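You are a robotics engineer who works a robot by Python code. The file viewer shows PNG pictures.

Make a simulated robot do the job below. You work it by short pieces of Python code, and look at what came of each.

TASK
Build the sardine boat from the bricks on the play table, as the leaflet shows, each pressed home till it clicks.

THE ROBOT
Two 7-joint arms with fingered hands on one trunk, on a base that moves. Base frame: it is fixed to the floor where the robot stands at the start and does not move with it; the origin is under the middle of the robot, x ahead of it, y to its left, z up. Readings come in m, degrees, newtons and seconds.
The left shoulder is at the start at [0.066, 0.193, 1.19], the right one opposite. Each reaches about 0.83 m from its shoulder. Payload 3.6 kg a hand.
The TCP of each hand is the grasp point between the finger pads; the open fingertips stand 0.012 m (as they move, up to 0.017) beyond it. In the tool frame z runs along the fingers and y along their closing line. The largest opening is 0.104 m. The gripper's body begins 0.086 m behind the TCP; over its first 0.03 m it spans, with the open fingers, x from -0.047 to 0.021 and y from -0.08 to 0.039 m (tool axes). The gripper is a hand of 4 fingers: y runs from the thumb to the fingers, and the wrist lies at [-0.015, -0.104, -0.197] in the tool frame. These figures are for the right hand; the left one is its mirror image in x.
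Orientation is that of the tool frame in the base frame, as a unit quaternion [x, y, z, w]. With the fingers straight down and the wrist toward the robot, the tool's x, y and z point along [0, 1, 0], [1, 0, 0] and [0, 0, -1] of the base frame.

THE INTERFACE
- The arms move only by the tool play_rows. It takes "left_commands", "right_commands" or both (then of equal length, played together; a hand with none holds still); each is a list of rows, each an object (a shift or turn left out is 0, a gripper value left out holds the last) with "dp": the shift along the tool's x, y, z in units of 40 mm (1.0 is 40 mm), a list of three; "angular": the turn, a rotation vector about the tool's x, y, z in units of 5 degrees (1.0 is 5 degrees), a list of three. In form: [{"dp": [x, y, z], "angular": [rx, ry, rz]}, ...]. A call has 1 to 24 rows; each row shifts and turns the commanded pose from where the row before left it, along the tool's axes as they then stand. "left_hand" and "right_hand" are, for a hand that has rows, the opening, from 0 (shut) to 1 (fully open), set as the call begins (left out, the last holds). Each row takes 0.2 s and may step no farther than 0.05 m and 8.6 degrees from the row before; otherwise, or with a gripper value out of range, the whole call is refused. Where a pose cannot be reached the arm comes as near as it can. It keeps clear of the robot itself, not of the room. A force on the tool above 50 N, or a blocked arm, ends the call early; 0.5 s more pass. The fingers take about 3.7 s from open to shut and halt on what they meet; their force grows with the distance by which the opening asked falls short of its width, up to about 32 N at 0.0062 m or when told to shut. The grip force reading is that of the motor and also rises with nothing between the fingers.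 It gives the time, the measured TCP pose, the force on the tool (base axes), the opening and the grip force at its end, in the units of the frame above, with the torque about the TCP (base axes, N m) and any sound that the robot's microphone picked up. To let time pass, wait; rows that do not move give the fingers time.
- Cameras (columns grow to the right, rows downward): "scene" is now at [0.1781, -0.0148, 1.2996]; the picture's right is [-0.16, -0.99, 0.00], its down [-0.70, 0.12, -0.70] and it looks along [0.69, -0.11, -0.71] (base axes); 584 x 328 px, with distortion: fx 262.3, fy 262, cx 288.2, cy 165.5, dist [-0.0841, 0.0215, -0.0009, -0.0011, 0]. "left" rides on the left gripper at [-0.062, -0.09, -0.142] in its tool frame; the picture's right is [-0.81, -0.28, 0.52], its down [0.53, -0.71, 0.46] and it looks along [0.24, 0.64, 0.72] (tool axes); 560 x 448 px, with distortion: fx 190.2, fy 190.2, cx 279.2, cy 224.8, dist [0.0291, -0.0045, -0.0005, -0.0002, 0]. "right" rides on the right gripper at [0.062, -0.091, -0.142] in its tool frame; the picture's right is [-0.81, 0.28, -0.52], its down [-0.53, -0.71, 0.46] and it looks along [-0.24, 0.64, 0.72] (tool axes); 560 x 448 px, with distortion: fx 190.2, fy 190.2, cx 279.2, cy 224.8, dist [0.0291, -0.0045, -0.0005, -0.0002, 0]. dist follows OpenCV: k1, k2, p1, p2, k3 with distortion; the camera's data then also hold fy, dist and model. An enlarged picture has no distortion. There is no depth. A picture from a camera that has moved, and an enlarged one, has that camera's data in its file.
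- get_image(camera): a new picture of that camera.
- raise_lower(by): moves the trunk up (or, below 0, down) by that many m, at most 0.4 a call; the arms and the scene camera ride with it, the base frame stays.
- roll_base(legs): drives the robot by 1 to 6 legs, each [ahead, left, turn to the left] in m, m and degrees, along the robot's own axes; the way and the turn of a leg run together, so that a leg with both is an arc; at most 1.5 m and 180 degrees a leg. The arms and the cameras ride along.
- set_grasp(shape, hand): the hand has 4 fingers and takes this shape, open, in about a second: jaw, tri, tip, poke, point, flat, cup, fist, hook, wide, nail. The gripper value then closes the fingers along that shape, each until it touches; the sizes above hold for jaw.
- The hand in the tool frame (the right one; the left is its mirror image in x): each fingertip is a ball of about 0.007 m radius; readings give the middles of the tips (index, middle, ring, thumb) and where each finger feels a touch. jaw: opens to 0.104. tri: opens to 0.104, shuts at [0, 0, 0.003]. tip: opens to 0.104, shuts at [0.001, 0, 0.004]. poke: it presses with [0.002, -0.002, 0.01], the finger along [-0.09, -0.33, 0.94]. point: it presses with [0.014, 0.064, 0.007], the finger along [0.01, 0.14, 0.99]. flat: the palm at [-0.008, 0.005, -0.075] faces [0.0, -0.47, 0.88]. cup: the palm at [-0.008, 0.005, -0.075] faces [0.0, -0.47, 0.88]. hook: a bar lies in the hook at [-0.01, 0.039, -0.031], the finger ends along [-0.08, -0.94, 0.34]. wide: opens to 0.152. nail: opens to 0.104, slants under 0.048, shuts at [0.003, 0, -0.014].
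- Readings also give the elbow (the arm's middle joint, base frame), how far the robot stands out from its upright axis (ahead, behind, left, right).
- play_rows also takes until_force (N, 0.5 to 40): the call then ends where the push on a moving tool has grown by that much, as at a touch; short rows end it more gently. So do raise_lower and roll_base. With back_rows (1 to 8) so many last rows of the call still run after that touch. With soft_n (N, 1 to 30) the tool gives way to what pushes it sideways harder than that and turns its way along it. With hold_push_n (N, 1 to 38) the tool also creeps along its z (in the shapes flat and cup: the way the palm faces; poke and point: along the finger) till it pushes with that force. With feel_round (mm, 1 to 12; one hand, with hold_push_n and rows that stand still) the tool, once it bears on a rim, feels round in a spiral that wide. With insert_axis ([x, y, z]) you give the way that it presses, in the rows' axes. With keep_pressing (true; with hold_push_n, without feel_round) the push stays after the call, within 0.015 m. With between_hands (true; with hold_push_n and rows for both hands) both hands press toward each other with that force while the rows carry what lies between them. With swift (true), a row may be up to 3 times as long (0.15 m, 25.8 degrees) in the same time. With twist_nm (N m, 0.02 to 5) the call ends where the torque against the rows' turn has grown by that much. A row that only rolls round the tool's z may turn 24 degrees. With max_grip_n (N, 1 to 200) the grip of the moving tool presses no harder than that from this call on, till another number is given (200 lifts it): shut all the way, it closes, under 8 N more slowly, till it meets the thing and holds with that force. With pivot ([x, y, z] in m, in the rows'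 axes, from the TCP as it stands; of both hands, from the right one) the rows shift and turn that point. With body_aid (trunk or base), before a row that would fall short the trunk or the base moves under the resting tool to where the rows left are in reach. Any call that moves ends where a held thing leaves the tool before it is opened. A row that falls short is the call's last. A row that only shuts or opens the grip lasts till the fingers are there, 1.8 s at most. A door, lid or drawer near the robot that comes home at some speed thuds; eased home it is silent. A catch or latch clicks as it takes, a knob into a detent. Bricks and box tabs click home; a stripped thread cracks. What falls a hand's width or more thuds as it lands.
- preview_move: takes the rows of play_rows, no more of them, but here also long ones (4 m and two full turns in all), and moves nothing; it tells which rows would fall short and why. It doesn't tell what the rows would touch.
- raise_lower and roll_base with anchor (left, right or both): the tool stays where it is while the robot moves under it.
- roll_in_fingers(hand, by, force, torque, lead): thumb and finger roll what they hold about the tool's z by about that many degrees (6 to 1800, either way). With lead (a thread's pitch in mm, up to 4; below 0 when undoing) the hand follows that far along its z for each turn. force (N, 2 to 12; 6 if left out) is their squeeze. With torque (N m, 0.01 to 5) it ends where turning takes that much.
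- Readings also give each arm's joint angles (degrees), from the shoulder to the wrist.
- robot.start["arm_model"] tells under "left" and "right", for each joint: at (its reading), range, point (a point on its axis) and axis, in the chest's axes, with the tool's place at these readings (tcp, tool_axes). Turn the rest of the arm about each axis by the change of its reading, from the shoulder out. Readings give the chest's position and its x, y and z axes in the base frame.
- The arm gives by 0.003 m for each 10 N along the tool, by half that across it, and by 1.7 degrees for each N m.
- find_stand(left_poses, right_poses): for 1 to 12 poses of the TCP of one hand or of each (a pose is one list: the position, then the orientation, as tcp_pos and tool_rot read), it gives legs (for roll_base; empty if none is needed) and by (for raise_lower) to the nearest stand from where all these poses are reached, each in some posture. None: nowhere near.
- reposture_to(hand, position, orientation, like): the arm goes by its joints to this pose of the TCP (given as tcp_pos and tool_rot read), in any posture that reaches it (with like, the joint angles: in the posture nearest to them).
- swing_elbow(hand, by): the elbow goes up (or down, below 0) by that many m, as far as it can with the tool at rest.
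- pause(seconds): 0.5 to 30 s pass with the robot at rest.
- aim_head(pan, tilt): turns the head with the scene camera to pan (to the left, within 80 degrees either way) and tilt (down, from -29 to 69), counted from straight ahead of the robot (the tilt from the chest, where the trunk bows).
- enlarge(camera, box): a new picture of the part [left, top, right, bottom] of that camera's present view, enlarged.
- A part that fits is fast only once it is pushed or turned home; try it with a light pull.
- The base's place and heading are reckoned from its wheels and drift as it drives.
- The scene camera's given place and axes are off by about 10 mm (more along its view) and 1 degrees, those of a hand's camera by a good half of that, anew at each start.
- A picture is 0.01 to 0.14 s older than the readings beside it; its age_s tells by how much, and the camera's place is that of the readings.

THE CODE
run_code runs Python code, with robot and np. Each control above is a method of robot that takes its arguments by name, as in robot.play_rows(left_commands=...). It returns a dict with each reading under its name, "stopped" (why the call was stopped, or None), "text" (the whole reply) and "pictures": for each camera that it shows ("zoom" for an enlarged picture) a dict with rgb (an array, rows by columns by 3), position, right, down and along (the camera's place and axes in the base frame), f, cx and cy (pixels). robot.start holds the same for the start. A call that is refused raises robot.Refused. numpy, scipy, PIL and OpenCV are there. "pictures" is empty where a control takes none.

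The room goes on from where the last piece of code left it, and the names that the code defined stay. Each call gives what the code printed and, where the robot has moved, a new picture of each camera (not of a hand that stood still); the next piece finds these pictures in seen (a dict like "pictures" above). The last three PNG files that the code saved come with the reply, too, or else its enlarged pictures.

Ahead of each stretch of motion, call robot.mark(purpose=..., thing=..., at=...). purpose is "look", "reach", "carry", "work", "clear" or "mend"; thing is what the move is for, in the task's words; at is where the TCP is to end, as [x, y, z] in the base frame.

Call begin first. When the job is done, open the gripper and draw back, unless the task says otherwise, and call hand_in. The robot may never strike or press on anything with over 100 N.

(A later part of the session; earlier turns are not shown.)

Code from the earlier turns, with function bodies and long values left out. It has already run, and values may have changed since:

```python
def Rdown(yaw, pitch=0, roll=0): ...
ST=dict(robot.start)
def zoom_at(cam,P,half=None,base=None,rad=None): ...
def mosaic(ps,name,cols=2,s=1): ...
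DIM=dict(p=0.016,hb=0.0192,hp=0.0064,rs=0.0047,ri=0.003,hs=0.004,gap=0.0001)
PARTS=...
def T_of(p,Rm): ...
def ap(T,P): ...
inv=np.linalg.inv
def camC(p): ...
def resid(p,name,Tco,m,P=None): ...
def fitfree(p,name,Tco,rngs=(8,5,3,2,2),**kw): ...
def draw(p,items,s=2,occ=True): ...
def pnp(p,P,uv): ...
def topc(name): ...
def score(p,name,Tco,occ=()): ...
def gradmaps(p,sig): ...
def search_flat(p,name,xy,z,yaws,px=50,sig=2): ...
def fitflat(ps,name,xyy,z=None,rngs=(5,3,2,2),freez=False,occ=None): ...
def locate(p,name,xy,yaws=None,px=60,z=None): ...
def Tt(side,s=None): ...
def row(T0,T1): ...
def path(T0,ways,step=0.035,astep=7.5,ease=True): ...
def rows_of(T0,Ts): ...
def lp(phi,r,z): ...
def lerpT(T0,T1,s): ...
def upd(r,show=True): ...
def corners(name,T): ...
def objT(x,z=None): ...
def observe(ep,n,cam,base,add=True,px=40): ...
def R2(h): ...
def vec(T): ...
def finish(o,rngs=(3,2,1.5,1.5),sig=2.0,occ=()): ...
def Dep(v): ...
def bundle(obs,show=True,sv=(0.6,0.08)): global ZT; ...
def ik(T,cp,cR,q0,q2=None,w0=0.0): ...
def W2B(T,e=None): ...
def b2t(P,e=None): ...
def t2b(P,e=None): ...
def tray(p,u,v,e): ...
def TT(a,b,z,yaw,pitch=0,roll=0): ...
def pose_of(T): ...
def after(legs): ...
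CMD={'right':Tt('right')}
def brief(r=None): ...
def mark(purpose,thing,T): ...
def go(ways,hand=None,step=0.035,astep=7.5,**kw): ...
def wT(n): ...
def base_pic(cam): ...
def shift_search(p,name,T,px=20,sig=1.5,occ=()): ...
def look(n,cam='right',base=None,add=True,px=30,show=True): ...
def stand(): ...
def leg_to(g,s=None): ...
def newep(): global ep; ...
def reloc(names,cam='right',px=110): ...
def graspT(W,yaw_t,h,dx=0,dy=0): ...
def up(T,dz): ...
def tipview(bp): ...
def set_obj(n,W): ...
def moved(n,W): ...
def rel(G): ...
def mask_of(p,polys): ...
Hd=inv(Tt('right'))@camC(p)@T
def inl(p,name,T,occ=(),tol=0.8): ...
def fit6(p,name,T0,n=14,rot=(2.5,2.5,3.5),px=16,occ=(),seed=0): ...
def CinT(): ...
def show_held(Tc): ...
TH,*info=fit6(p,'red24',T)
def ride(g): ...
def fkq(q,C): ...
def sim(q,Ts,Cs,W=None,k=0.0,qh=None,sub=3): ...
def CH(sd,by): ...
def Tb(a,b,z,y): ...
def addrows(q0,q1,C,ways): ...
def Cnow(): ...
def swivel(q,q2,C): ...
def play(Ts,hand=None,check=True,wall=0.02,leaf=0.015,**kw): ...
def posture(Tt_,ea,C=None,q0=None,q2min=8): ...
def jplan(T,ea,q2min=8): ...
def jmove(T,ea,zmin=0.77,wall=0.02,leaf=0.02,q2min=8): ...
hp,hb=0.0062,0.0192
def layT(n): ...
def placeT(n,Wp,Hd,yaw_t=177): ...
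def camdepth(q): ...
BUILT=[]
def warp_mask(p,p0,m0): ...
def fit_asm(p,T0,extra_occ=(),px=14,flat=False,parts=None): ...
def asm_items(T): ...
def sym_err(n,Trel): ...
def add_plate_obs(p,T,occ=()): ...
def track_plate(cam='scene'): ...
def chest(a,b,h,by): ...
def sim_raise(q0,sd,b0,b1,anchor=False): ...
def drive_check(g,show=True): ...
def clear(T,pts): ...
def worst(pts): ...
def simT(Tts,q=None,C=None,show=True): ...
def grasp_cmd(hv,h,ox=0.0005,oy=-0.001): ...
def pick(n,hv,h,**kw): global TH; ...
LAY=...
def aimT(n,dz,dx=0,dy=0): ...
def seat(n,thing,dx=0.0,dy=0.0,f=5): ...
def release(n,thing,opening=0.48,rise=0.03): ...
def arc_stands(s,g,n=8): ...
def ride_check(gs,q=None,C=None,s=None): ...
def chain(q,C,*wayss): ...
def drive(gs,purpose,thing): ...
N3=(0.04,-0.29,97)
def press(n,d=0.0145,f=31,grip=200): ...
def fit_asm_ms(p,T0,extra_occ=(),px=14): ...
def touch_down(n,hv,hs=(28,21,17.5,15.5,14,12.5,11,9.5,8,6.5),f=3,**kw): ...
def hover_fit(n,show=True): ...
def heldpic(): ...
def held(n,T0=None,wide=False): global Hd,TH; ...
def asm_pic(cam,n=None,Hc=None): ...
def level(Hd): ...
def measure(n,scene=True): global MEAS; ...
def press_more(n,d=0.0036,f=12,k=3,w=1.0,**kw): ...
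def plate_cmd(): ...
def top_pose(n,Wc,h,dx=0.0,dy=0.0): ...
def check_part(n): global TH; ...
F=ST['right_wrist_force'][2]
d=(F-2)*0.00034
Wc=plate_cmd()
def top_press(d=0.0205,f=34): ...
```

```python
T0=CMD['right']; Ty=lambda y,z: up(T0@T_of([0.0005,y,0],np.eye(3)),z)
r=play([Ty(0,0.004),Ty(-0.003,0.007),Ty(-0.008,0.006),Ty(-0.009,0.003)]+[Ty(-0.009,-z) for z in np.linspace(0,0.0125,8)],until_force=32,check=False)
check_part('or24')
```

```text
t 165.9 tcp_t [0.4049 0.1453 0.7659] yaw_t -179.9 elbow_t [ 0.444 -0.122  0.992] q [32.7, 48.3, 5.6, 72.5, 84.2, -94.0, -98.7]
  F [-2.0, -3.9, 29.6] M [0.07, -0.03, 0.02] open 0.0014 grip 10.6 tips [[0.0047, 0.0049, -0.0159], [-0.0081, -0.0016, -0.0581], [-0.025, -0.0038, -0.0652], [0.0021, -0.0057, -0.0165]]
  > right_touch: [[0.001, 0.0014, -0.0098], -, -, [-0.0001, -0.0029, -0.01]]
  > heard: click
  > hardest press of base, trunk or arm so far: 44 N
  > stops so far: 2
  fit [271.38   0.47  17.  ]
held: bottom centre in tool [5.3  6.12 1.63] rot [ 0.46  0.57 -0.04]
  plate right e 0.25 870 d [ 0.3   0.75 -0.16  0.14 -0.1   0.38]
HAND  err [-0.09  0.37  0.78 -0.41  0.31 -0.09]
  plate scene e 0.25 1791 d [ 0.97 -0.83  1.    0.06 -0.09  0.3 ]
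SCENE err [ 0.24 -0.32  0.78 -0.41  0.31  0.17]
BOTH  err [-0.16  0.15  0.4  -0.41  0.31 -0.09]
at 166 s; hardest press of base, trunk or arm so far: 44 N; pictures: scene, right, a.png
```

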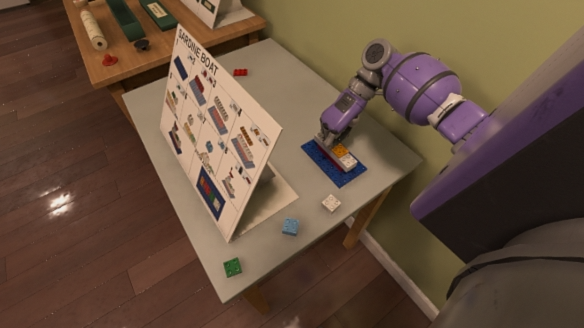

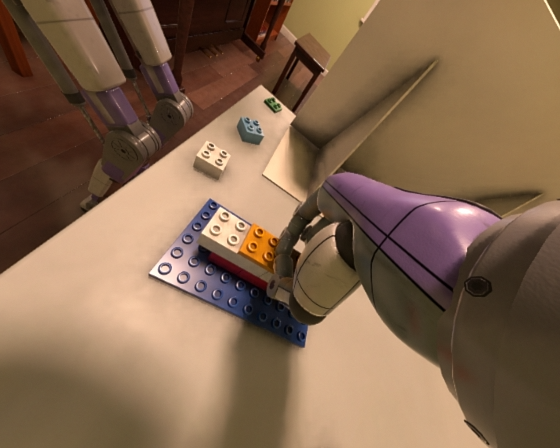

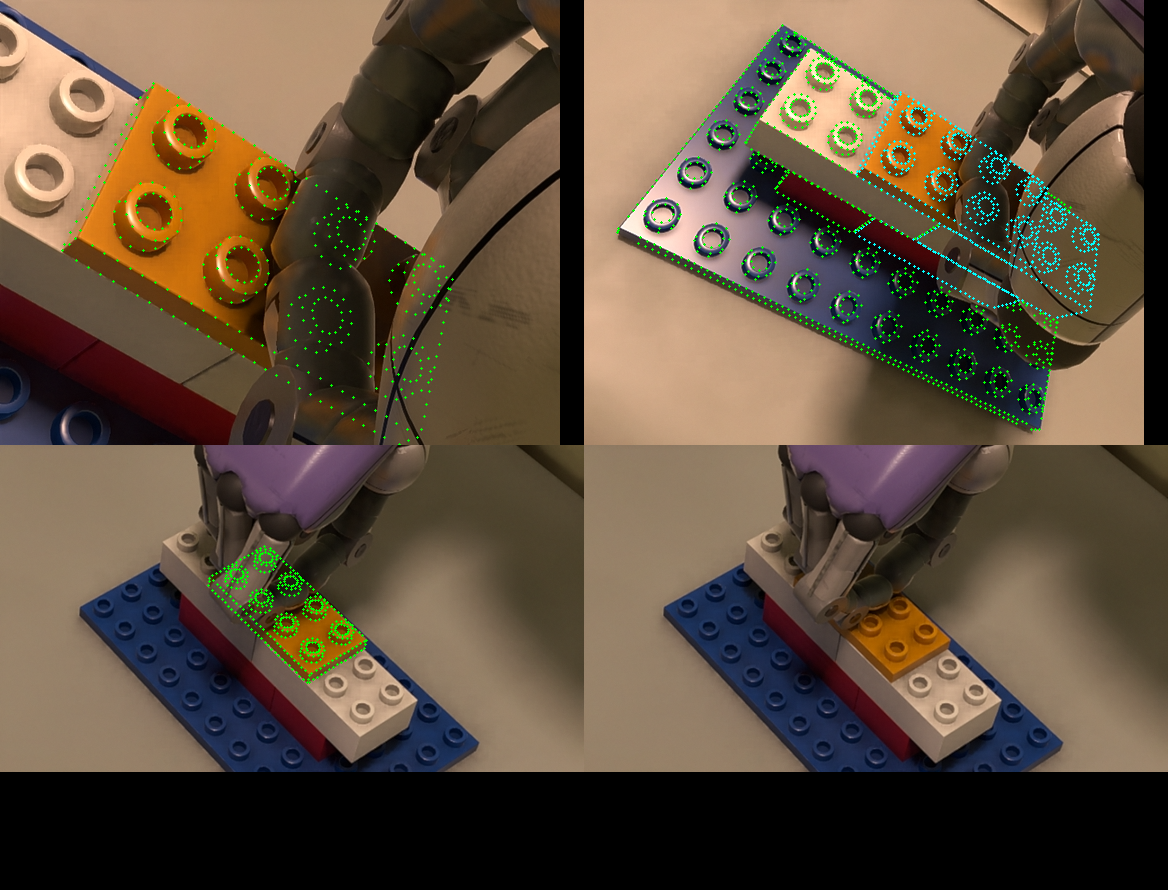

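```python
z2=0.0061+2*0.0192+0.0002; hpl=0.0064
LAY.update({'or22':(-.048,0,z2),'or24':(0,0,z2+.0001),'green':(.016,0,z2+hpl),'slope':(.048,0,z2),'w22':(-.032,0,z2+hpl),'lblue':(-.032,0,z2+hpl+hb),'red23':(-.024,0,z2+hpl+2*hb),'black':(-.04,-.008,z2+2*hpl+2*hb)})
FS=(0.29,-0.147,126)
for way in (Tb(.41,.31,.805,128),Tb(.42,.30,.805,125)):
    C=Cnow();q=chain(ST['right_joint angles'],C,[Tb(.405,.145,.79,180),way])
    C=ride_check([(0.17,-0.25,112),FS],q,C)[0]
    q,el=sim_raise(q,FS,0,-.06);C=CH(FS,-.06);T,pts,_=fkq(q,C);print(q,el,worst(pts),clear(T,pts))
    q=chain(q,C,[Tb(.29,.569,.738,168.5)],[Tb(.29,.569,.712,168.5)],[Tb(.29,.569,.735,168.5),Tb(.315,.565,.745,160)])
    q,el=sim_raise(q,FS,-.06,0);C=CH(FS,0);T,pts,_=fkq(q,C);print(q,el,worst(pts),clear(T,pts))
    C=ride_check([(0.17,-0.25,112),N3],q,C,FS)[0]
    q=chain(q,C,[Tb(.398,.19,.78,178)],[Tb(.398,.19,.76,178)]);print()
```

```text
sim: wall 0.054 bulb (worst 0.021) leaf 0.131 knuck table 0.185 err 0.000 elbow [ 0.405 -0.041  0.998] q [ 55.  41.   1.  60.  64. -73. -54.] min q2,q4,q6 [ 41.  60. -95.]
  ride: wall 0.064 fore leaf 0.115 knuck leg 0.281 tcp [0.33  0.562 0.805] yaw 157
[ 55.8  42.    2.9  64.   64.8 -73.  -52.6] [0.497 0.254 0.933] 0.009766859003035033 ((np.float64(0.06253530204627006), 'elbow'), (np.float64(0.12687997069684853), 'knuck'), (np.float64(0.12861721252843916), 'fore'))
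  sim: wall 0.072 elbow (worst 0.021) leaf 0.111 knuck table 0.130 err 0.000 elbow [0.455 0.28  0.949] q [ 67.  38.  -3.  50.  66. -76. -67.] min q2,q4,q6 [ 38.  50. -76.]
  sim: wall 0.111 fore (worst 0.074) leaf 0.110 knuck table 0.123 err 0.000 elbow [0.446 0.281 0.947] q [ 68.  37.  -4.  45.  66. -73. -71.] min q2,q4,q6 [ 37.  45. -73.]
  sim: wall 0.074 elbow (worst 0.023) leaf 0.111 knuck table 0.131 err 0.000 elbow [0.485 0.262 0.937] q [ 59.  41.   1.  61.  65. -74. -56.] min q2,q4,q6 [ 38.  48. -75.]
[ 58.6  40.1  -0.8  56.3  64.4 -73.4 -57.9] [0.48  0.261 1.004] 0.030656196743718278 ((np.float64(0.07911813922253369), 'elbow'), (np.float64(0.10156196563125114), 'knuck'), (np.float64(0.19594663495227727), 'fore'))
  ride: wall 0.078 fore leaf 0.102 knuck leg 0.281 tcp [0.407 0.321 0.805] yaw 131
  sim: wall 0.062 wrist (worst 0.038) leaf 0.121 knuck table 0.184 err 0.000 elbow [ 0.436 -0.08   0.995] q [ 44.  46.  -1.  66.  81. -95. -96.] min q2,q4,q6 [ 41.  57. -95.]
  sim: wall 0.064 wrist (worst 0.042) leaf 0.116 knuck table 0.170 err 0.000 elbow [ 0.43  -0.077  0.99 ] q [ 45.  45.  -2.  63.  80. -93. -98.] min q2,q4,q6 [ 45.  63. -93.]

  sim: wall 0.054 bulb (worst 0.020) leaf 0.131 knuck table 0.184 err 0.000 elbow [ 0.412 -0.055  0.993] q [ 51.  42.   4.  64.  64. -72. -51.] min q2,q4,q6 [ 42.  64. -95.]
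  ride: wall 0.052 fore leaf 0.126 knuck leg 0.281 tcp [0.344 0.558 0.805] yaw 154
[ 52.1  43.    5.2  67.3  64.6 -72.2 -49.4] [0.509 0.245 0.929] -0.0042155989557785545 ((np.float64(0.04999106746579468), 'elbow'), (np.float64(0.13230970453648716), 'knuck'), (np.float64(0.12664251867092136), 'fore'))
  sim: wall 0.062 elbow (worst 0.010) leaf 0.111 knuck table 0.128 err 0.000 elbow [0.455 0.28  0.949] q [ 67.  38.  -3.  50.  66. -76. -67.] min q2,q4,q6 [ 38.  50. -76.]
  sim: wall 0.111 fore (worst 0.074) leaf 0.110 knuck table 0.123 err 0.000 elbow [0.446 0.281 0.947] q [ 68.  37.  -4.  45.  66. -73. -71.] min q2,q4,q6 [ 37.  45. -73.]
  sim: wall 0.074 elbow (worst 0.023) leaf 0.111 knuck table 0.131 err 0.000 elbow [0.485 0.262 0.937] q [ 59.  41.   1.  61.  65. -74. -56.] min q2,q4,q6 [ 38.  48. -75.]
[ 58.6  40.1  -0.8  56.3  64.4 -73.4 -57.9] [0.48  0.261 1.004] 0.030656196743718278 ((np.float64(0.07911813922253369), 'elbow'), (np.float64(0.10156196563125114), 'knuck'), (np.float64(0.19594663495227727), 'fore'))
  ride: wall 0.078 fore leaf 0.102 knuck leg 0.281 tcp [0.407 0.321 0.805] yaw 131
  sim: wall 0.062 wrist (worst 0.038) leaf 0.121 knuck table 0.184 err 0.000 elbow [ 0.436 -0.08   0.995] q [ 44.  46.  -1.  66.  81. -95. -96.] min q2,q4,q6 [ 41.  57. -95.]
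  sim: wall 0.064 wrist (worst 0.042) leaf 0.116 knuck table 0.170 err 0.000 elbow [ 0.43  -0.077  0.99 ] q [ 45.  45.  -2.  63.  80. -93. -98.] min q2,q4,q6 [ 45.  63. -93.]
at 166 s; hardest press of base, trunk or arm so far: 44 N; pictures: none, as the robot has not moved
```

```python
mark('clear','orange 2x4 plate',up(CMD['right'],0.026))
play([up(CMD['right'],z) for z in (0.006,0.016,0.026)],quiet=True)
mark('reach','orange 2x2 plate',graspT(wT('or22'),168,-0.005))
r=go([TT(.405,.18,.80,170),TT(.405,.318,.808,128)],hand=0.41,max_grip_n=200)
p,T=track_plate(); mosaic([draw(p,asm_items(T),1),p],'b.png')
r=drive([(0.17,-0.25,112),FS],'reach','orange 2x2 plate')
```

```text
sim: wall 0.055 wrist (worst 0.026) leaf 0.125 knuck table 0.169 err 0.000 elbow [ 0.449 -0.123  0.993] q [ 33.  49.   6.  74.  85. -95. -96.] min q2,q4,q6 [ 48.  71. -95.]
  sim: wall 0.056 bulb (worst 0.024) leaf 0.130 knuck table 0.186 err 0.000 elbow [ 0.404 -0.034  0.999] q [ 56.  41.   0.  60.  64. -73. -53.] min q2,q4,q6 [ 41.  60. -94.]
t 168.9 tcp_t [0.4038 0.3191 0.8082] yaw_t 127.8 elbow_t [ 0.403 -0.036  1.004] q [56.6, 40.9, 0.1, 59.4, 63.8, -72.5, -53.2]
  F [0.2, -0.3, 0.2] M [-0.01, 0.01, -0.02] open 0.0428 grip 0.1 tips [[0.0016, 0.0281, -0.0143], [-0.0096, -0.0032, -0.0472], [-0.0251, -0.0073, -0.056], [0.0019, -0.029, -0.0152]]
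  > hardest press of base, trunk or arm so far: 44 N
  > stops so far: 2
  plate scene e 0.25 1963 d [ 1.09 -0.91  1.2   0.01 -0.08  0.3 ]
  ride: wall 0.069 fore leaf 0.109 knuck leg 0.281 tcp [0.322 0.567 0.808] yaw 157
t 172.7 tcp_t [0.3239 0.5644 0.8073] yaw_t 156.2 elbow_t [0.488 0.252 0.997] q [56.4, 41.0, 0.2, 59.5, 63.8, -72.4, -53.5]
  F [-0.4, -0.6, 0.1] M [-0.02, -0.02, -0.01] open 0.0428 grip 0.1 tips [[0.0016, 0.0281, -0.0143], [-0.0096, -0.0032, -0.0472], [-0.0251, -0.0073, -0.056], [0.0019, -0.029, -0.0152]]
  > hardest press of base, trunk or arm so far: 44 N
  > stops so far: 2
stand [  0.2889  -0.1455 125.696 ]
at 173 s; hardest press of base, trunk or arm so far: 44 N; pictures: scene, right, left, b.png
```

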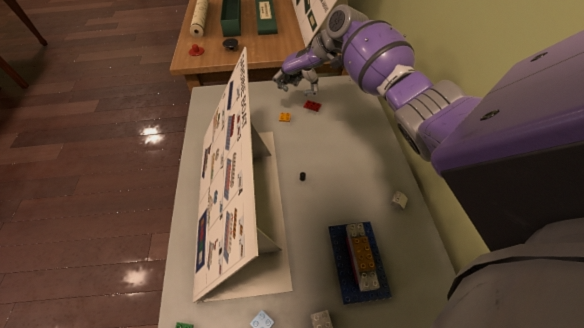

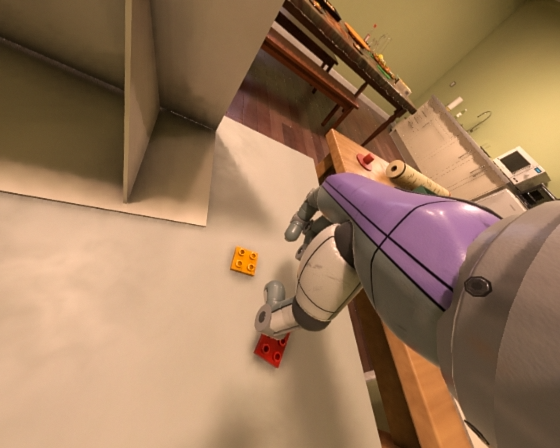

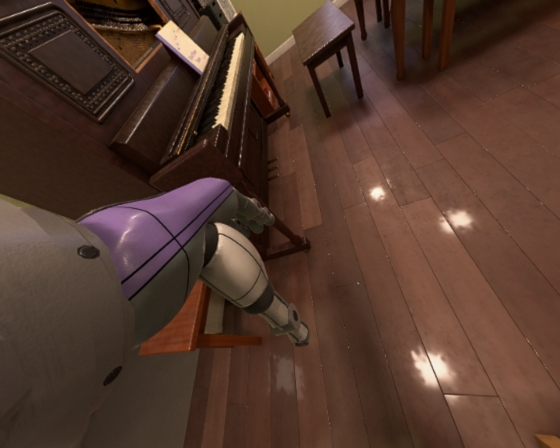

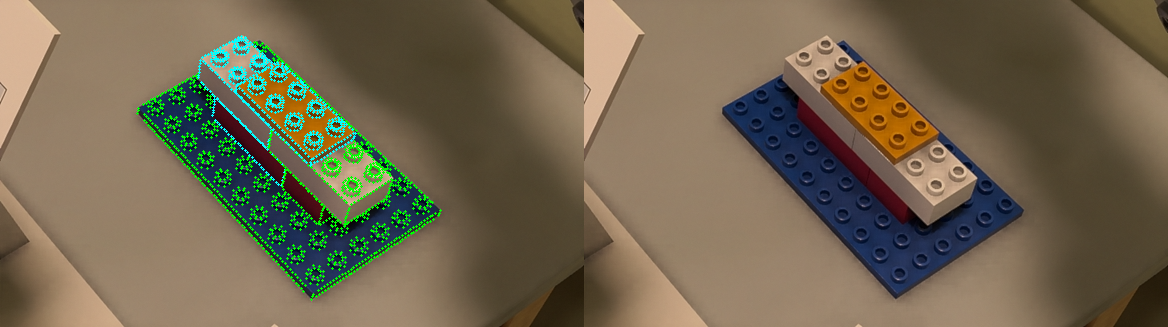

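```python
os_=reloc(['or22'])
G=graspT(wT('or22'),168,-0.005)
mark('reach','orange 2x2 plate',G)
r=go([up(G,0.085)],step=0.02)
q,el=sim_raise(ST['right_joint angles'],stand(),0,-.06);T,pts,_=fkq(q,CH(stand(),-.06));print(el,worst(pts),clear(T,pts)); assert worst(pts)>0.02
r=upd(robot.raise_lower(by=-0.06),False); brief(r); CMD['right']=Tt('right')
hv=hover_fit('or22')
```

```text
or22 right d [ 0.54 -1.54 -0.92] dyaw -0.36 e 0.25 240
or22 right d [-0.02  0.09 -1.07] dyaw 0.01 e 0.26 234
drift [  3.2031 -10.0539  -2.4518] stand [  0.2922  -0.1444 126.0518]
  sim: wall 0.079 elbow (worst 0.031) leaf 0.084 knuck table 0.195 err 0.000 elbow [0.45  0.279 1.018] q [ 67.  37.  -5.  45.  65. -76. -69.] min q2,q4,q6 [ 37.  45. -76.]
t 173.7 tcp_t [0.2901 0.5671 0.7978] yaw_t 168.5 elbow_t [0.452 0.278 1.018] q [66.8, 37.3, -5.0, 45.7, 65.4, -75.4, -68.8]
  F [-0.5, 0.0, 0.0] M [0.0, 0.01, -0.01] open 0.0428 grip 0.0 tips [[0.0016, 0.0281, -0.0143], [-0.0096, -0.0032, -0.0472], [-0.0251, -0.0073, -0.056], [0.0019, -0.029, -0.0152]]
  > hardest press of base, trunk or arm so far: 44 N
  > stops so far: 2
[0.459 0.282 0.949] 0.05616877848368801 ((np.float64(0.10039331685098979), 'elbow'), (np.float64(0.11022559012164607), 'knuck'), (np.float64(0.1375712510351328), 'fore'))
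t 175.0 tcp_t [0.2902 0.5679 0.7398] yaw_t 168.4 elbow_t [0.45  0.274 0.946] q [67.6, 36.9, -0.2, 51.0, 62.9, -77.7, -67.4]
  F [-0.8, 0.4, -0.2] M [-0.02, 0.03, 0.01] open 0.0428 grip 0.0 tips [[0.0016, 0.0281, -0.0143], [-0.0096, -0.0032, -0.0472], [-0.0251, -0.0073, -0.056], [0.0019, -0.029, -0.0152]]
  > hardest press of base, trunk or arm so far: 44 N
  > stops so far: 2
or22 d [ 0.05 -1.58 -0.23] dyaw 0.04 e 0.27 208 inl 235
held: bottom centre in tool [-0.17 -0.02 21.35] rot [  0.27  -0.03 179.99]
at 175 s; hardest press of base, trunk or arm so far: 44 N; pictures: scene, right, left, a.png
```

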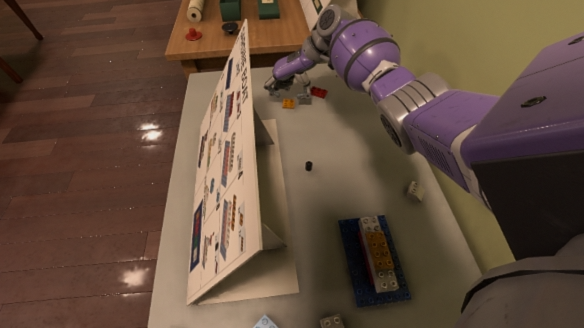

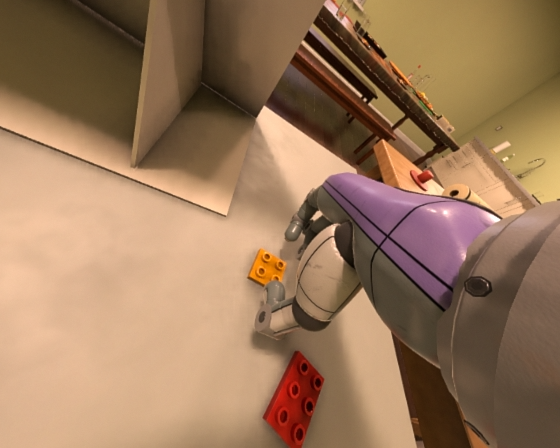

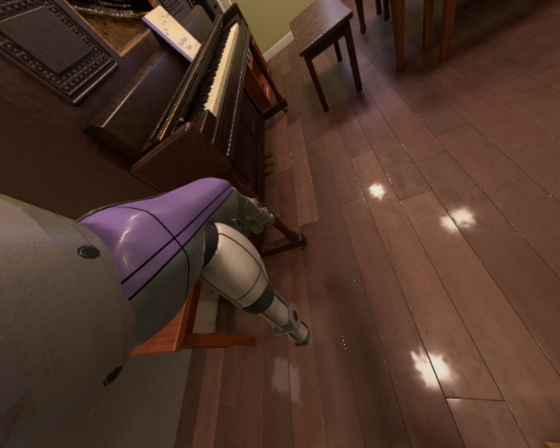

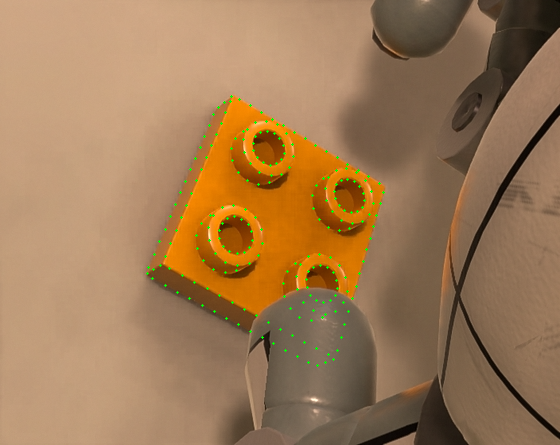

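```python
def nail_pick(n,thing,hv,ox=0.0004,lift=(0.004,0.011,0.019,0.025),**kw):
    h0=(inv(CMD['right'])@hv['Wc'])[2,3]*1e3;hs=[h for h in (33,24,15,8) if h<h0-3]+[3,0,-1.8,-3.4,-5,-6.5,-8,-9.2]
    r=play([grasp_cmd(hv,h*1e-3,ox=ox,oy=-0.0006) for h in hs],until_force=3,**kw)
    h2=hover_fit(n,show=False);H=CinT()@h2['T'];assert H[2,3]<-0.0035 and abs(H[0,3])<0.003 and abs(H[1,3])<0.004
    r=play([CMD['right']]*5,hand=0.0,check=False,max_grip_n=5,hold_push_n=3);held(n,h2['T'])
    mark('carry',thing,up(CMD['right'],lift[-1]))
    r=play([up(CMD['right'],z) for z in lift],check=False)
    p=held(n);mosaic([draw(p,[(n,TH)],1),zoom_at('scene',corners(n,Tt('right')@Hd),base=base_pic('scene'))],'a.png');assert ST['right_grip_force']>3 and ST['right_opening']>0.018
nail_pick('or22','orange 2x2 plate',hv)
```

```text
sim: wall 0.110 elbow (worst 0.061) leaf 0.110 knuck table 0.119 err 0.000 elbow [0.441 0.279 0.944] q [ 69.  35.  -1.  44.  63. -74. -72.] min q2,q4,q6 [ 35.  44. -77.]
t 177.5 tcp_t [0.2887 0.5685 0.713 ] yaw_t 168.4 elbow_t [0.442 0.277 0.945] q [68.5, 35.4, -0.6, 45.1, 62.7, -74.5, -71.5]
  F [0.8, -0.5, 1.1] M [0.05, 0.0, 0.03] open 0.0428 grip 0.0 tips [[0.0016, 0.0281, -0.0143], [-0.0096, -0.0032, -0.0472], [-0.0251, -0.0073, -0.056], [0.0002, -0.0288, -0.0155]]
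  > right_touch: [[0.0049, 0.0247, -0.0063], -, -, -]
  > hardest press of base, trunk or arm so far: 44 N
  > stops so far: 2
  > stopped in row 10 (right hand): the force on the tool changed by as much as was asked; the commanded pose now lies on the row's line, as far along as the tool got
or22 d [-0.14 -1.58 -0.43] dyaw 0.02 e 0.32 206 inl 226
held: bottom centre in tool [-0.2  -1.53 -4.81] rot [  0.09   0.11 179.89]
t 179.7 tcp_t [0.2901 0.5683 0.7141] yaw_t 168.4 elbow_t [0.442 0.277 0.945] q [68.6, 35.4, -0.6, 45.0, 62.7, -74.5, -71.7]
  F [0.4, 0.1, 3.2] M [-0.01, 0.06, 0.05] open 0.0263 grip 5.0 tips [[0.0025, 0.0203, -0.0139], [-0.0091, -0.0032, -0.0562], [-0.0248, -0.0059, -0.064], [0.0023, -0.0226, -0.0147]]
  > right_mean force: [-0.2, -0.06, 3.27]
  > right_touch: [[0.0017, 0.015, -0.0099], -, -, [0.001, -0.017, -0.0107]]
  > hardest press of base, trunk or arm so far: 44 N
  > stops so far: 2
  fit [196.28   0.28  19.  ]
held: bottom centre in tool [ 0.66 -0.6  -4.84] rot [   0.22   -0.18 -179.9 ]
t 181.0 tcp_t [0.2896 0.5682 0.7376] yaw_t 168.4 elbow_t [0.451 0.278 0.944] q [67.8, 36.7, -0.3, 50.4, 62.7, -77.4, -67.6]
  F [1.1, 0.2, 0.2] M [-0.02, -0.05, 0.02] open 0.0255 grip 4.9 tips [[0.0028, 0.0206, -0.0123], [-0.0091, -0.0032, -0.0562], [-0.0248, -0.0059, -0.064], [0.0023, -0.0226, -0.0147]]
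  > right_touch: [[0.0016, 0.0147, -0.0098], -, -, [0.0001, -0.0166, -0.0093]]
  > hardest press of base, trunk or arm so far: 44 N
  > stops so far: 2
  fit [203.67   0.27  17.  ]
held: bottom centre in tool [ 0.56 -0.99 -4.4 ] rot [   0.68   -4.39 -179.98]
at 181 s; hardest press of base, trunk or arm so far: 44 N; pictures: scene, right, a.png
```

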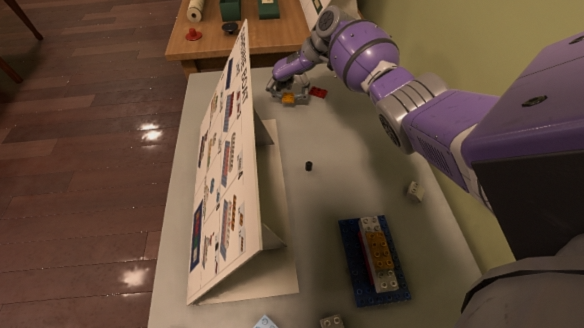

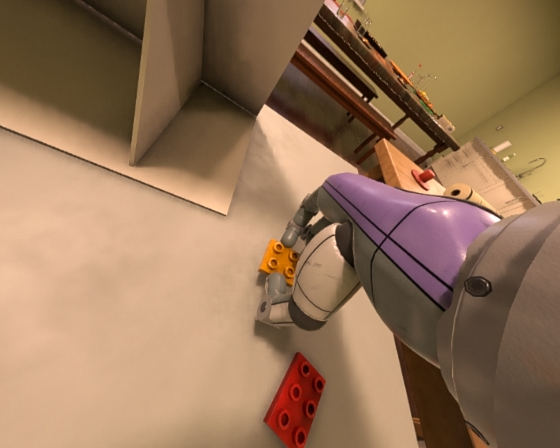

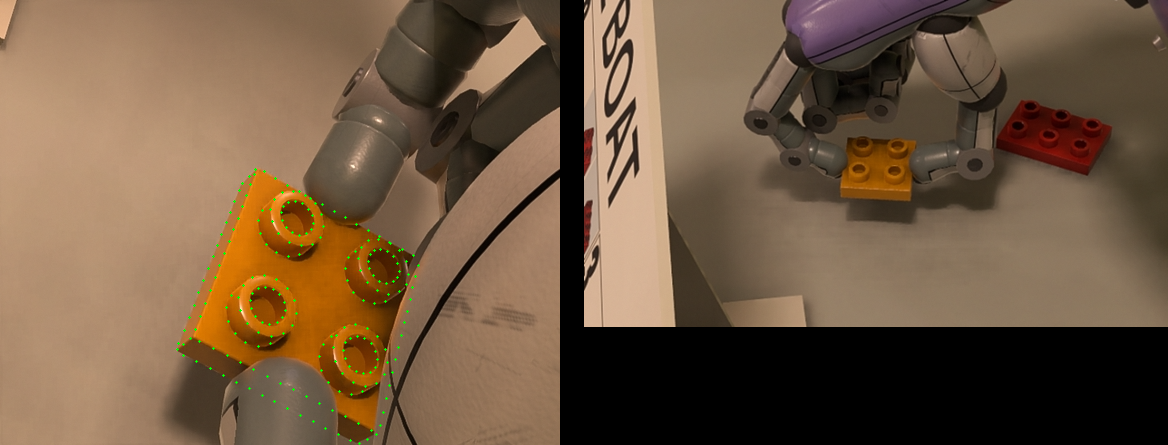

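```python
q,el=sim_raise(ST['right_joint angles'],stand(),-.06,0);T,pts,_=fkq(q,CH(stand(),0));print(el,worst(pts),clear(T,pts)); assert worst(pts)>0.02
mark('carry','orange 2x2 plate',up(CMD['right'],0.06))
r=upd(robot.raise_lower(by=0.06),False); brief(r); CMD['right']=Tt('right'); assert not r['stopped']
r=drive([(0.17,-0.25,111),N3],'carry','orange 2x2 plate')
os_=reloc(['lblue','green','w22'],cam='scene',px=60)
p=held('or22')
G=placeT('or22',wT('plate'),level(Hd))
mark('carry','orange 2x2 plate',G)
r=go([up(G,0.02)],step=0.03)
measure('or22')
```

```text
[0.444 0.283 1.019] 0.07099637133847986 ((np.float64(0.11370716732607418), 'fore'), (np.float64(0.08394775380846053), 'knuck'), (np.float64(0.20379236882159157), 'fore'))
t 182.3 tcp_t [0.2892 0.5676 0.796 ] yaw_t 168.4 elbow_t [0.442 0.277 1.014] q [67.2, 34.9, 0.2, 44.7, 60.2, -77.0, -70.3]
  F [-0.6, 0.1, 0.1] M [0.01, 0.01, 0.02] open 0.0255 grip 5.2 tips [[0.0028, 0.0206, -0.0123], [-0.0091, -0.0032, -0.0562], [-0.0248, -0.0059, -0.064], [0.0023, -0.0226, -0.0147]]
  > right_touch: [[0.0007, 0.0152, -0.0101], -, -, [0.0, -0.0159, -0.0086]]
  > hardest press of base, trunk or arm so far: 44 N
  > stops so far: 2
  ride: wall 0.096 wrist leaf 0.083 knuck leg 0.282 tcp [0.382 0.334 0.797] yaw 139
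t 185.9 tcp_t [0.3849 0.3353 0.7958] yaw_t 139.6 elbow_t [0.378 0.008 1.015] q [67.0, 35.0, 0.2, 45.0, 60.2, -77.1, -70.1]
  F [0.1, -0.4, 0.1] M [0.01, 0.05, -0.02] open 0.0255 grip 4.8 tips [[0.0028, 0.0206, -0.0123], [-0.0091, -0.0032, -0.0562], [-0.0248, -0.0059, -0.064], [0.0023, -0.0226, -0.0147]]
  > right_touch: [[0.0022, 0.0153, -0.0097], -, -, [0.0002, -0.0165, -0.0089]]
  > hardest press of base, trunk or arm so far: 44 N
  > stops so far: 2
stand [ 0.0369 -0.2901 97.4518]
lblue scene d [ 1.98  0.83 -0.6 ] dyaw 0.44 e 0.25 250
lblue scene d [-0.17 -0.11 -0.31] dyaw -0.04 e 0.25 249
green scene d [-0.04  0.13  0.6 ] dyaw -0.05 e 0.26 242
w22 scene d [-0.63 -0.43  0.67] dyaw -0.14 e 0.24 245
drift [ 4.9693 -8.2653 -2.1606] stand [ 0.034  -0.2907 97.1606]
  fit [205.47   0.27  19.  ]
held: bottom centre in tool [ 0.44 -0.77 -4.04] rot [  0.58  -4.64 179.94]
  sim: wall 0.063 wrist (worst 0.040) leaf 0.122 knuck table 0.177 err 0.000 elbow [ 0.423 -0.075  0.987] q [  46.   43.    3.   64.   75. -100.  -99.] min q2,q4,q6 [  36.   47. -100.]
t 187.7 tcp_t [0.3984 0.1871 0.7822] yaw_t -179.7 elbow_t [ 0.422 -0.076  0.987] q [46.2, 43.5, 3.2, 64.7, 75.5, -99.7, -98.6]
  F [0.9, -0.7, -0.2] M [0.03, 0.04, -0.01] open 0.0255 grip 5.5 tips [[0.0028, 0.0206, -0.0123], [-0.0091, -0.0032, -0.0562], [-0.0248, -0.0059, -0.064], [0.0023, -0.0226, -0.0147]]
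  > right_touch: [[0.0012, 0.0149, -0.0098], -, -, [0.0, -0.0176, -0.0086]]
  > hardest press of base, trunk or arm so far: 44 N
  > stops so far: 2
  fit [196.31   0.3   18.  ]
held: bottom centre in tool [ 0.5  -0.87 -4.15] rot [  0.89  -4.56 179.9 ]
  plate right e 0.25 1538 d [ 1.27 -0.51 -0.54 -0.09 -0.06  0.13]
HAND  err [ 0.33  0.09 21.85  0.94  4.74  0.22]
  plate scene e 0.25 1925 d [ 0.87 -0.62  1.13 -0.02 -0.08 -0.06]
SCENE err [ 0.73 -0.41 21.85  0.93  4.74  0.1 ]
BOTH  err [ 0.31 -0.05 21.55  0.94  4.74  0.22]
at 188 s; hardest press of base, trunk or arm so far: 44 N; pictures: scene, right, left, a.png
```

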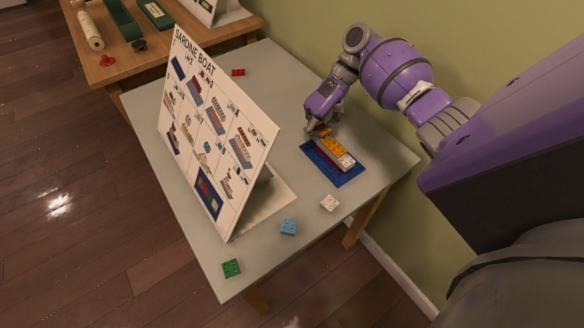

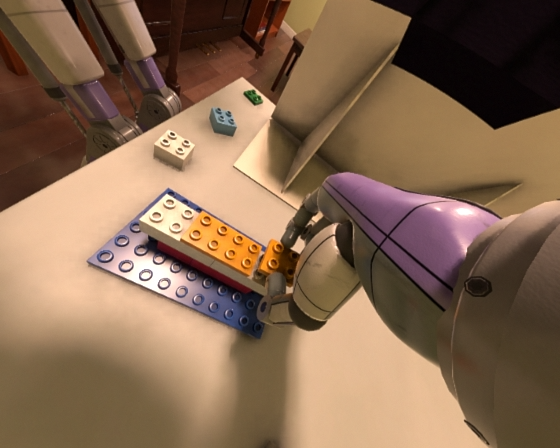

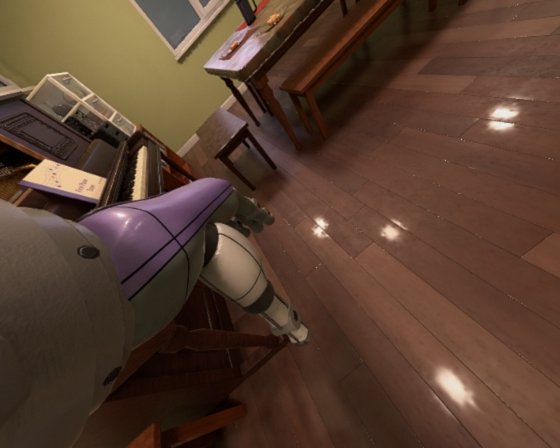

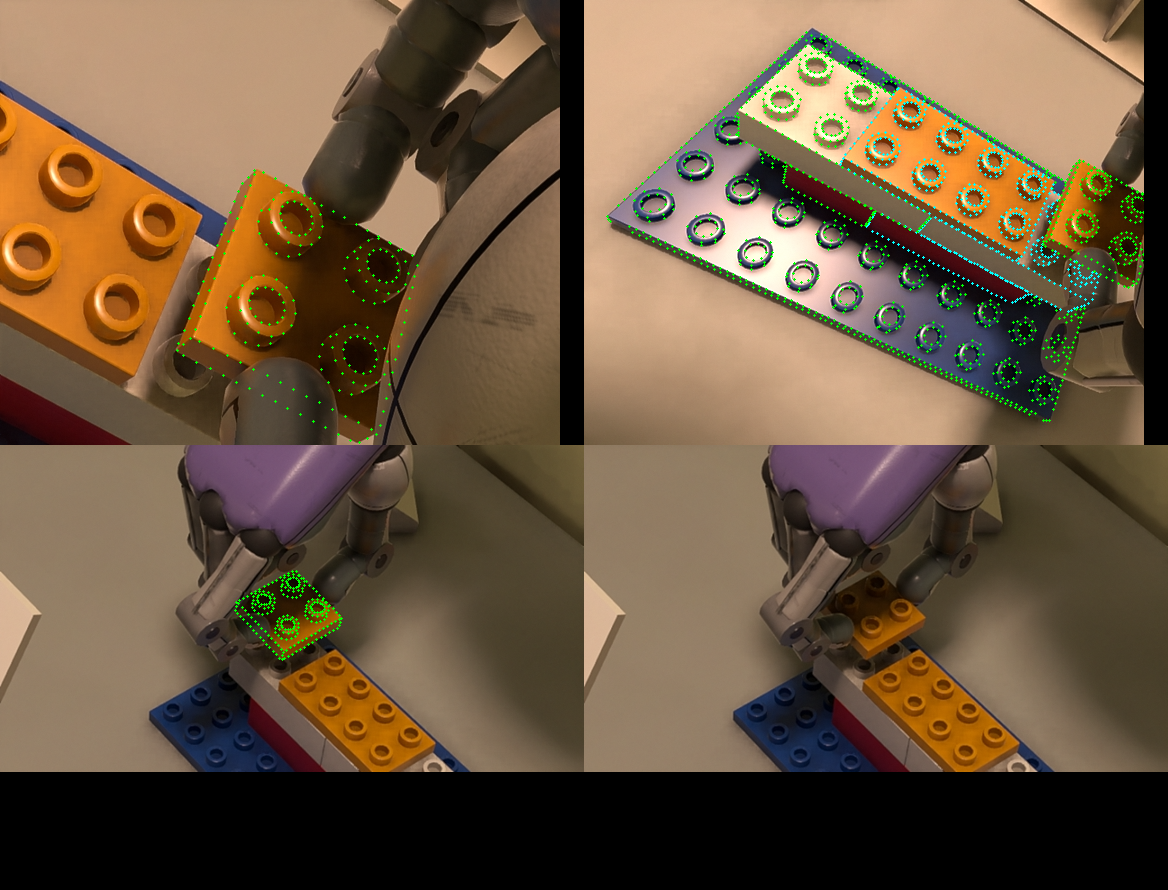

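```python
A1=aimT('or22',0.015,-0.0015)
r=play([lerpT(CMD['right'],A1,0.45),A1,aimT('or22',0.010,-0.0015),aimT('or22',0.0068,-0.0012)])
measure('or22')
def seat(n,thing,dx=0.0,dy=0.0,f=5,gap=0.0):
    z0=sym_err(n,MEAS['Trel'])[2];mark('work',thing,aimT(n,0))
    zs=[min(z0,max(5.8,z0-1.5)),5.3,4.2,3.0,1.8,0.6] if z0>5.3 else [z0,z0,3.0,1.8,0.6]
    r=play([aimT(n,z*1e-3,dx+(gap if i==0 else gap/3 if i==1 else 0),dy) for i,z in enumerate(zs)],until_force=f,check=False);measure(n);return sym_err(n,MEAS['Trel'])
e=seat('or22','orange 2x2 plate',dx=-0.0004,f=3,gap=-0.0005)
```

```text
sim: wall 0.060 wrist (worst 0.044) leaf 0.120 knuck table 0.171 err 0.000 elbow [ 0.413 -0.051  0.993] q [  53.   42.   -1.   54.   73. -101. -101.] min q2,q4,q6 [  42.   54. -102.]
t 188.9 tcp_t [0.3989 0.1886 0.7651] yaw_t 179.9 elbow_t [ 0.412 -0.052  0.995] q [52.5, 42.1, -1.1, 54.4, 73.5, -101.1, -100.7]
  F [0.7, 0.0, -0.1] M [0.0, -0.02, 0.01] open 0.0256 grip 4.8 tips [[0.0028, 0.02, -0.0139], [-0.0091, -0.0015, -0.0573], [-0.025, -0.0042, -0.0639], [0.0026, -0.0232, -0.0142]]
  > right_touch: [[0.0, 0.0148, -0.0099], -, -, [-0.0001, -0.0175, -0.0088]]
  > hardest press of base, trunk or arm so far: 44 N
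  > stops so far: 2
  fit [188.48   0.31  18.  ]
held: bottom centre in tool [ 0.44 -1.25 -4.27] rot [  -0.59   -5.19 -178.65]
  plate right e 0.25 1421 d [ 0.88  0.05  0.08  0.01 -0.05  0.02]
HAND  err [-2.16  0.59  6.51 -1.37  0.56 -1.7 ]
  plate scene e 0.25 1907 d [ 0.83 -0.66  1.02 -0.04 -0.1  -0.06]
SCENE err [-1.65  0.04  6.51 -1.37  0.56 -1.94]
BOTH  err [-2.16  0.44  6.16 -1.37  0.56 -1.7 ]
t 190.6 tcp_t [0.398  0.1876 0.7638] yaw_t -178.6 elbow_t [ 0.413 -0.048  0.996] q [53.1, 42.0, -2.4, 54.1, 72.5, -101.5, -101.4]
  F [0.4, -0.1, 0.2] M [0.06, -0.01, -0.02] open 0.0259 grip 4.8 tips [[0.0015, 0.0189, -0.0135], [-0.0091, -0.0015, -0.0573], [-0.025, -0.0042, -0.0639], [0.0026, -0.0232, -0.0142]]
  > right_touch: [[0.0006, 0.0149, -0.0102], -, -, [0.0007, -0.017, -0.0089]]
  > hardest press of base, trunk or arm so far: 44 N
  > stops so far: 2
  > stopped in row 6 (right hand): the force on the tool changed by as much as was asked; the commanded pose now lies on the row's line, as far along as the tool got
  fit [197.7    0.28  18.  ]
held: bottom centre in tool [ 0.48 -1.21 -4.3 ] rot [  -1.1    -4.72 -178.67]
  plate right e 0.25 1382 d [-0.06 -0.9   0.9   0.09 -0.16 -0.03]
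HAND  err [-0.15  0.32  3.71 -0.88 -0.57 -0.18]
  plate scene e 0.25 1921 d [ 0.68 -0.62  1.   -0.03 -0.07 -0.06]
SCENE err [ 0.34 -0.29  3.71 -0.88 -0.57 -0.17]
BOTH  err [-0.17  0.14  3.33 -0.88 -0.57 -0.18]
at 191 s; hardest press of base, trunk or arm so far: 44 N; pictures: scene, right, a.png
```

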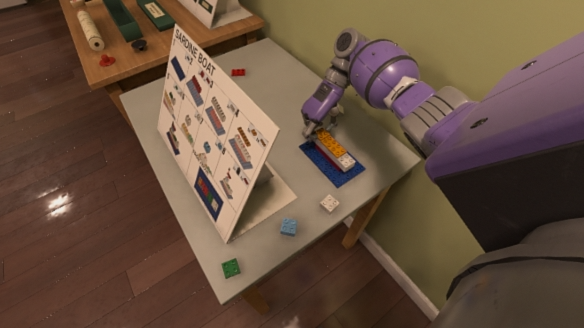

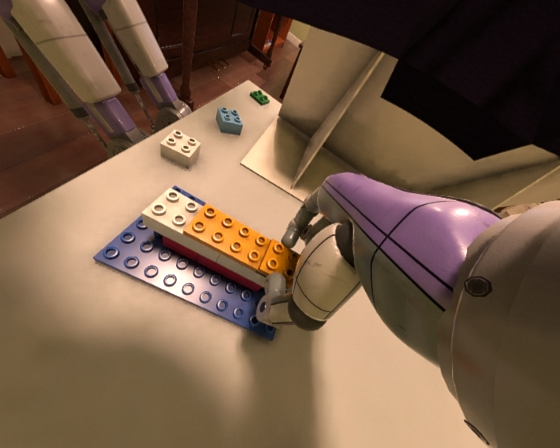

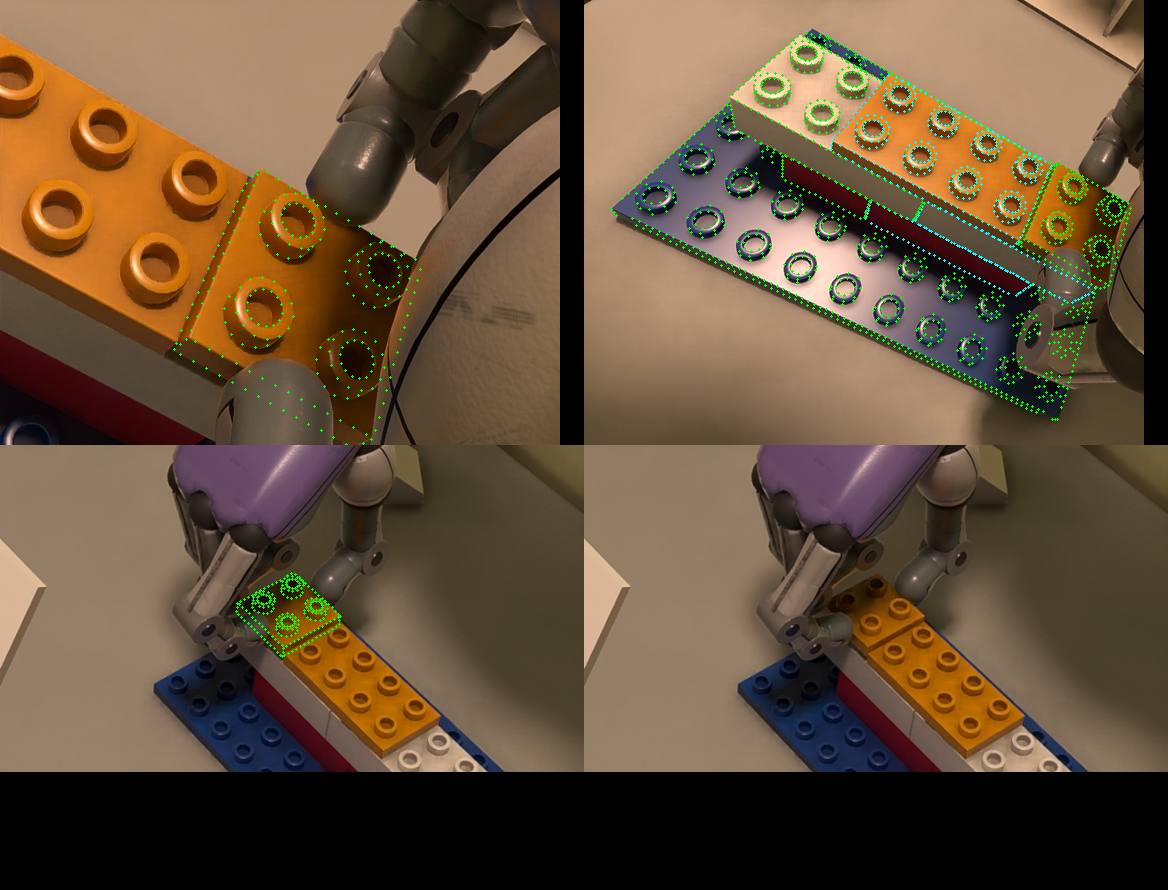

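```python
r=press('or22',d=0.0105,f=22,grip=20)
```

```text
t 192.5 tcp_t [0.3983 0.1884 0.7591] yaw_t -178.6 elbow_t [ 0.409 -0.049  0.994] q [53.5, 41.7, -2.8, 52.8, 72.2, -100.9, -102.4]
  F [-1.5, -0.9, 13.5] M [-0.02, -0.06, 0.07] open 0.0261 grip 20.4 tips [[0.0015, 0.0202, -0.0139], [-0.0078, -0.0025, -0.0592], [-0.0249, -0.0056, -0.0648], [0.0015, -0.0219, -0.0145]]
  > right_touch: [[-0.0019, 0.0149, -0.0087], -, -, [-0.0012, -0.0175, -0.0078]]
  > hardest press of base, trunk or arm so far: 44 N
  > stops so far: 2
  fit [167.29   0.26  18.  ]
held: bottom centre in tool [ 0.51 -1.04 -5.09] rot [  -0.33   -4.54 -178.99]
  plate right e 0.25 1322 d [-0.02 -0.29  0.13  0.04 -0.13  0.57]
HAND  err [-0.22  0.29  0.49 -0.05 -0.54 -0.34]
  plate scene e 0.25 1919 d [ 0.62 -0.15  1.09 -0.05 -0.1   0.46]
SCENE err [ 0.06 -0.11  0.49 -0.05 -0.54 -0.6 ]
BOTH  err [-0.24  0.17  0.25 -0.05 -0.54 -0.34]
at 193 s; hardest press of base, trunk or arm so far: 44 N; pictures: scene, right, a.png
```

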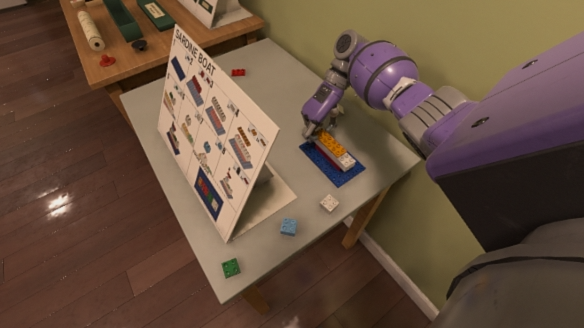

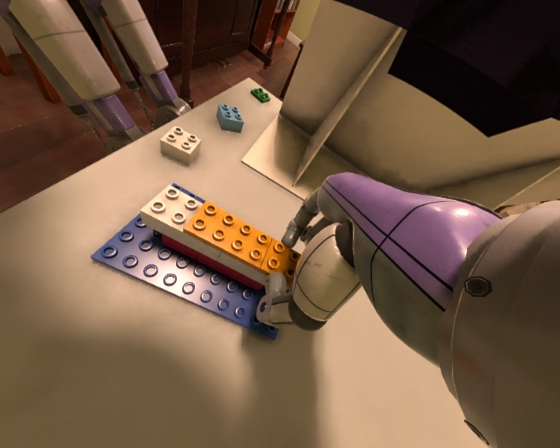

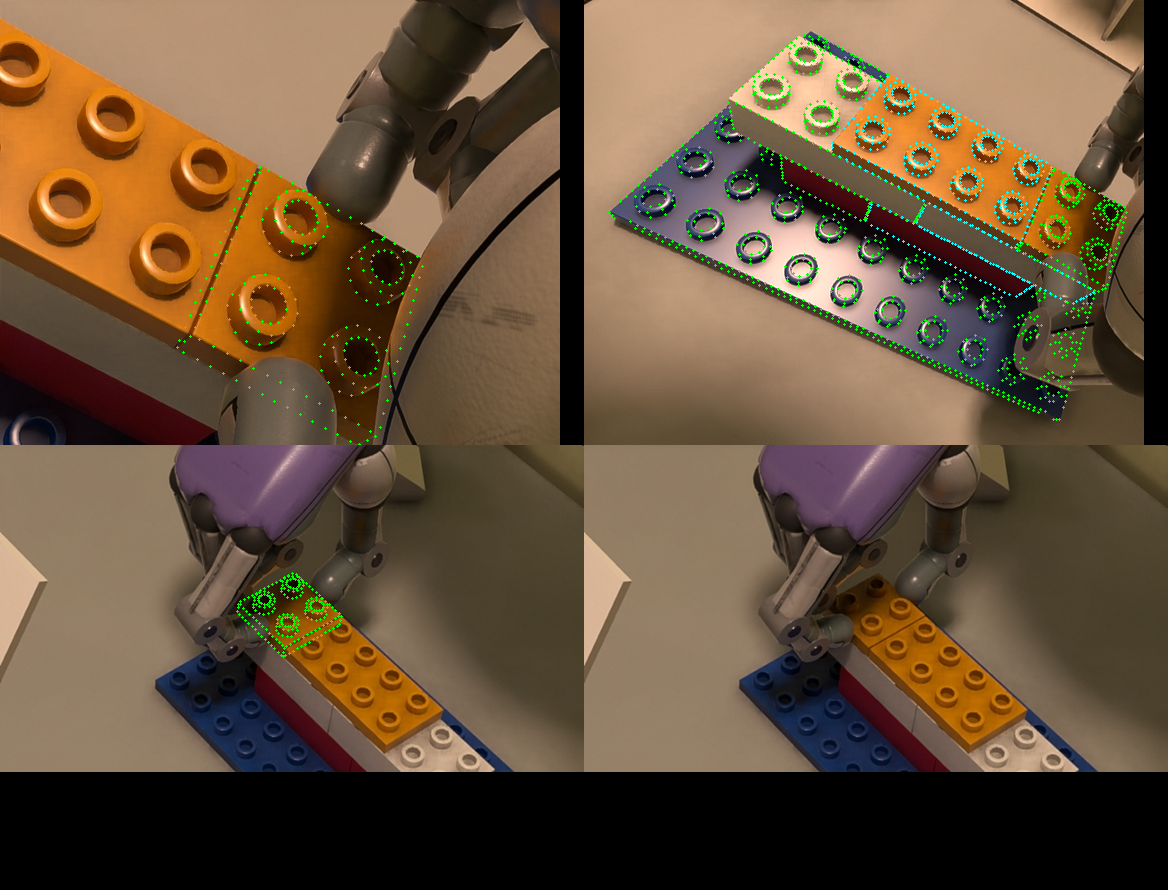

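```python
r=press_more('or22',d=0.003,f=9,k=3,w=1.0)
```

```text
t 193.6 tcp_t [0.3992 0.1876 0.7561] yaw_t -178.2 elbow_t [ 0.411 -0.049  0.992] q [53.0, 41.7, -2.7, 53.3, 72.0, -100.3, -102.9]
  F [-0.3, -1.2, 14.2] M [-0.11, -0.05, -0.05] open 0.0262 grip 20.1 tips [[0.0021, 0.0184, -0.0147], [-0.0078, -0.0025, -0.0592], [-0.0249, -0.0056, -0.0648], [0.0033, -0.0219, -0.0147]]
  > right_touch: [[0.0032, 0.0134, -0.0113], -, -, [0.0, -0.017, -0.0106]]
  > heard: click
  > hardest press of base, trunk or arm so far: 44 N
  > stops so far: 2
  fit [155.9   0.3  18. ]
held: bottom centre in tool [ 0.82 -0.82 -7.54] rot [  -0.89   -4.65 -178.72]
  plate right e 0.25 1329 d [ 0.28  0.56 -0.52  0.11 -0.02  0.48]
HAND  err [-0.29  0.32  0.22 -0.27  0.21 -0.25]
  plate scene e 0.25 1920 d [ 0.45 -0.04  0.98 -0.04 -0.09  0.48]
SCENE err [-0.08  0.02  0.22 -0.27  0.22 -0.01]
BOTH  err [-0.31  0.23  0.04 -0.27  0.21 -0.25]
at 194 s; hardest press of base, trunk or arm so far: 44 N; pictures: scene, a.png
```

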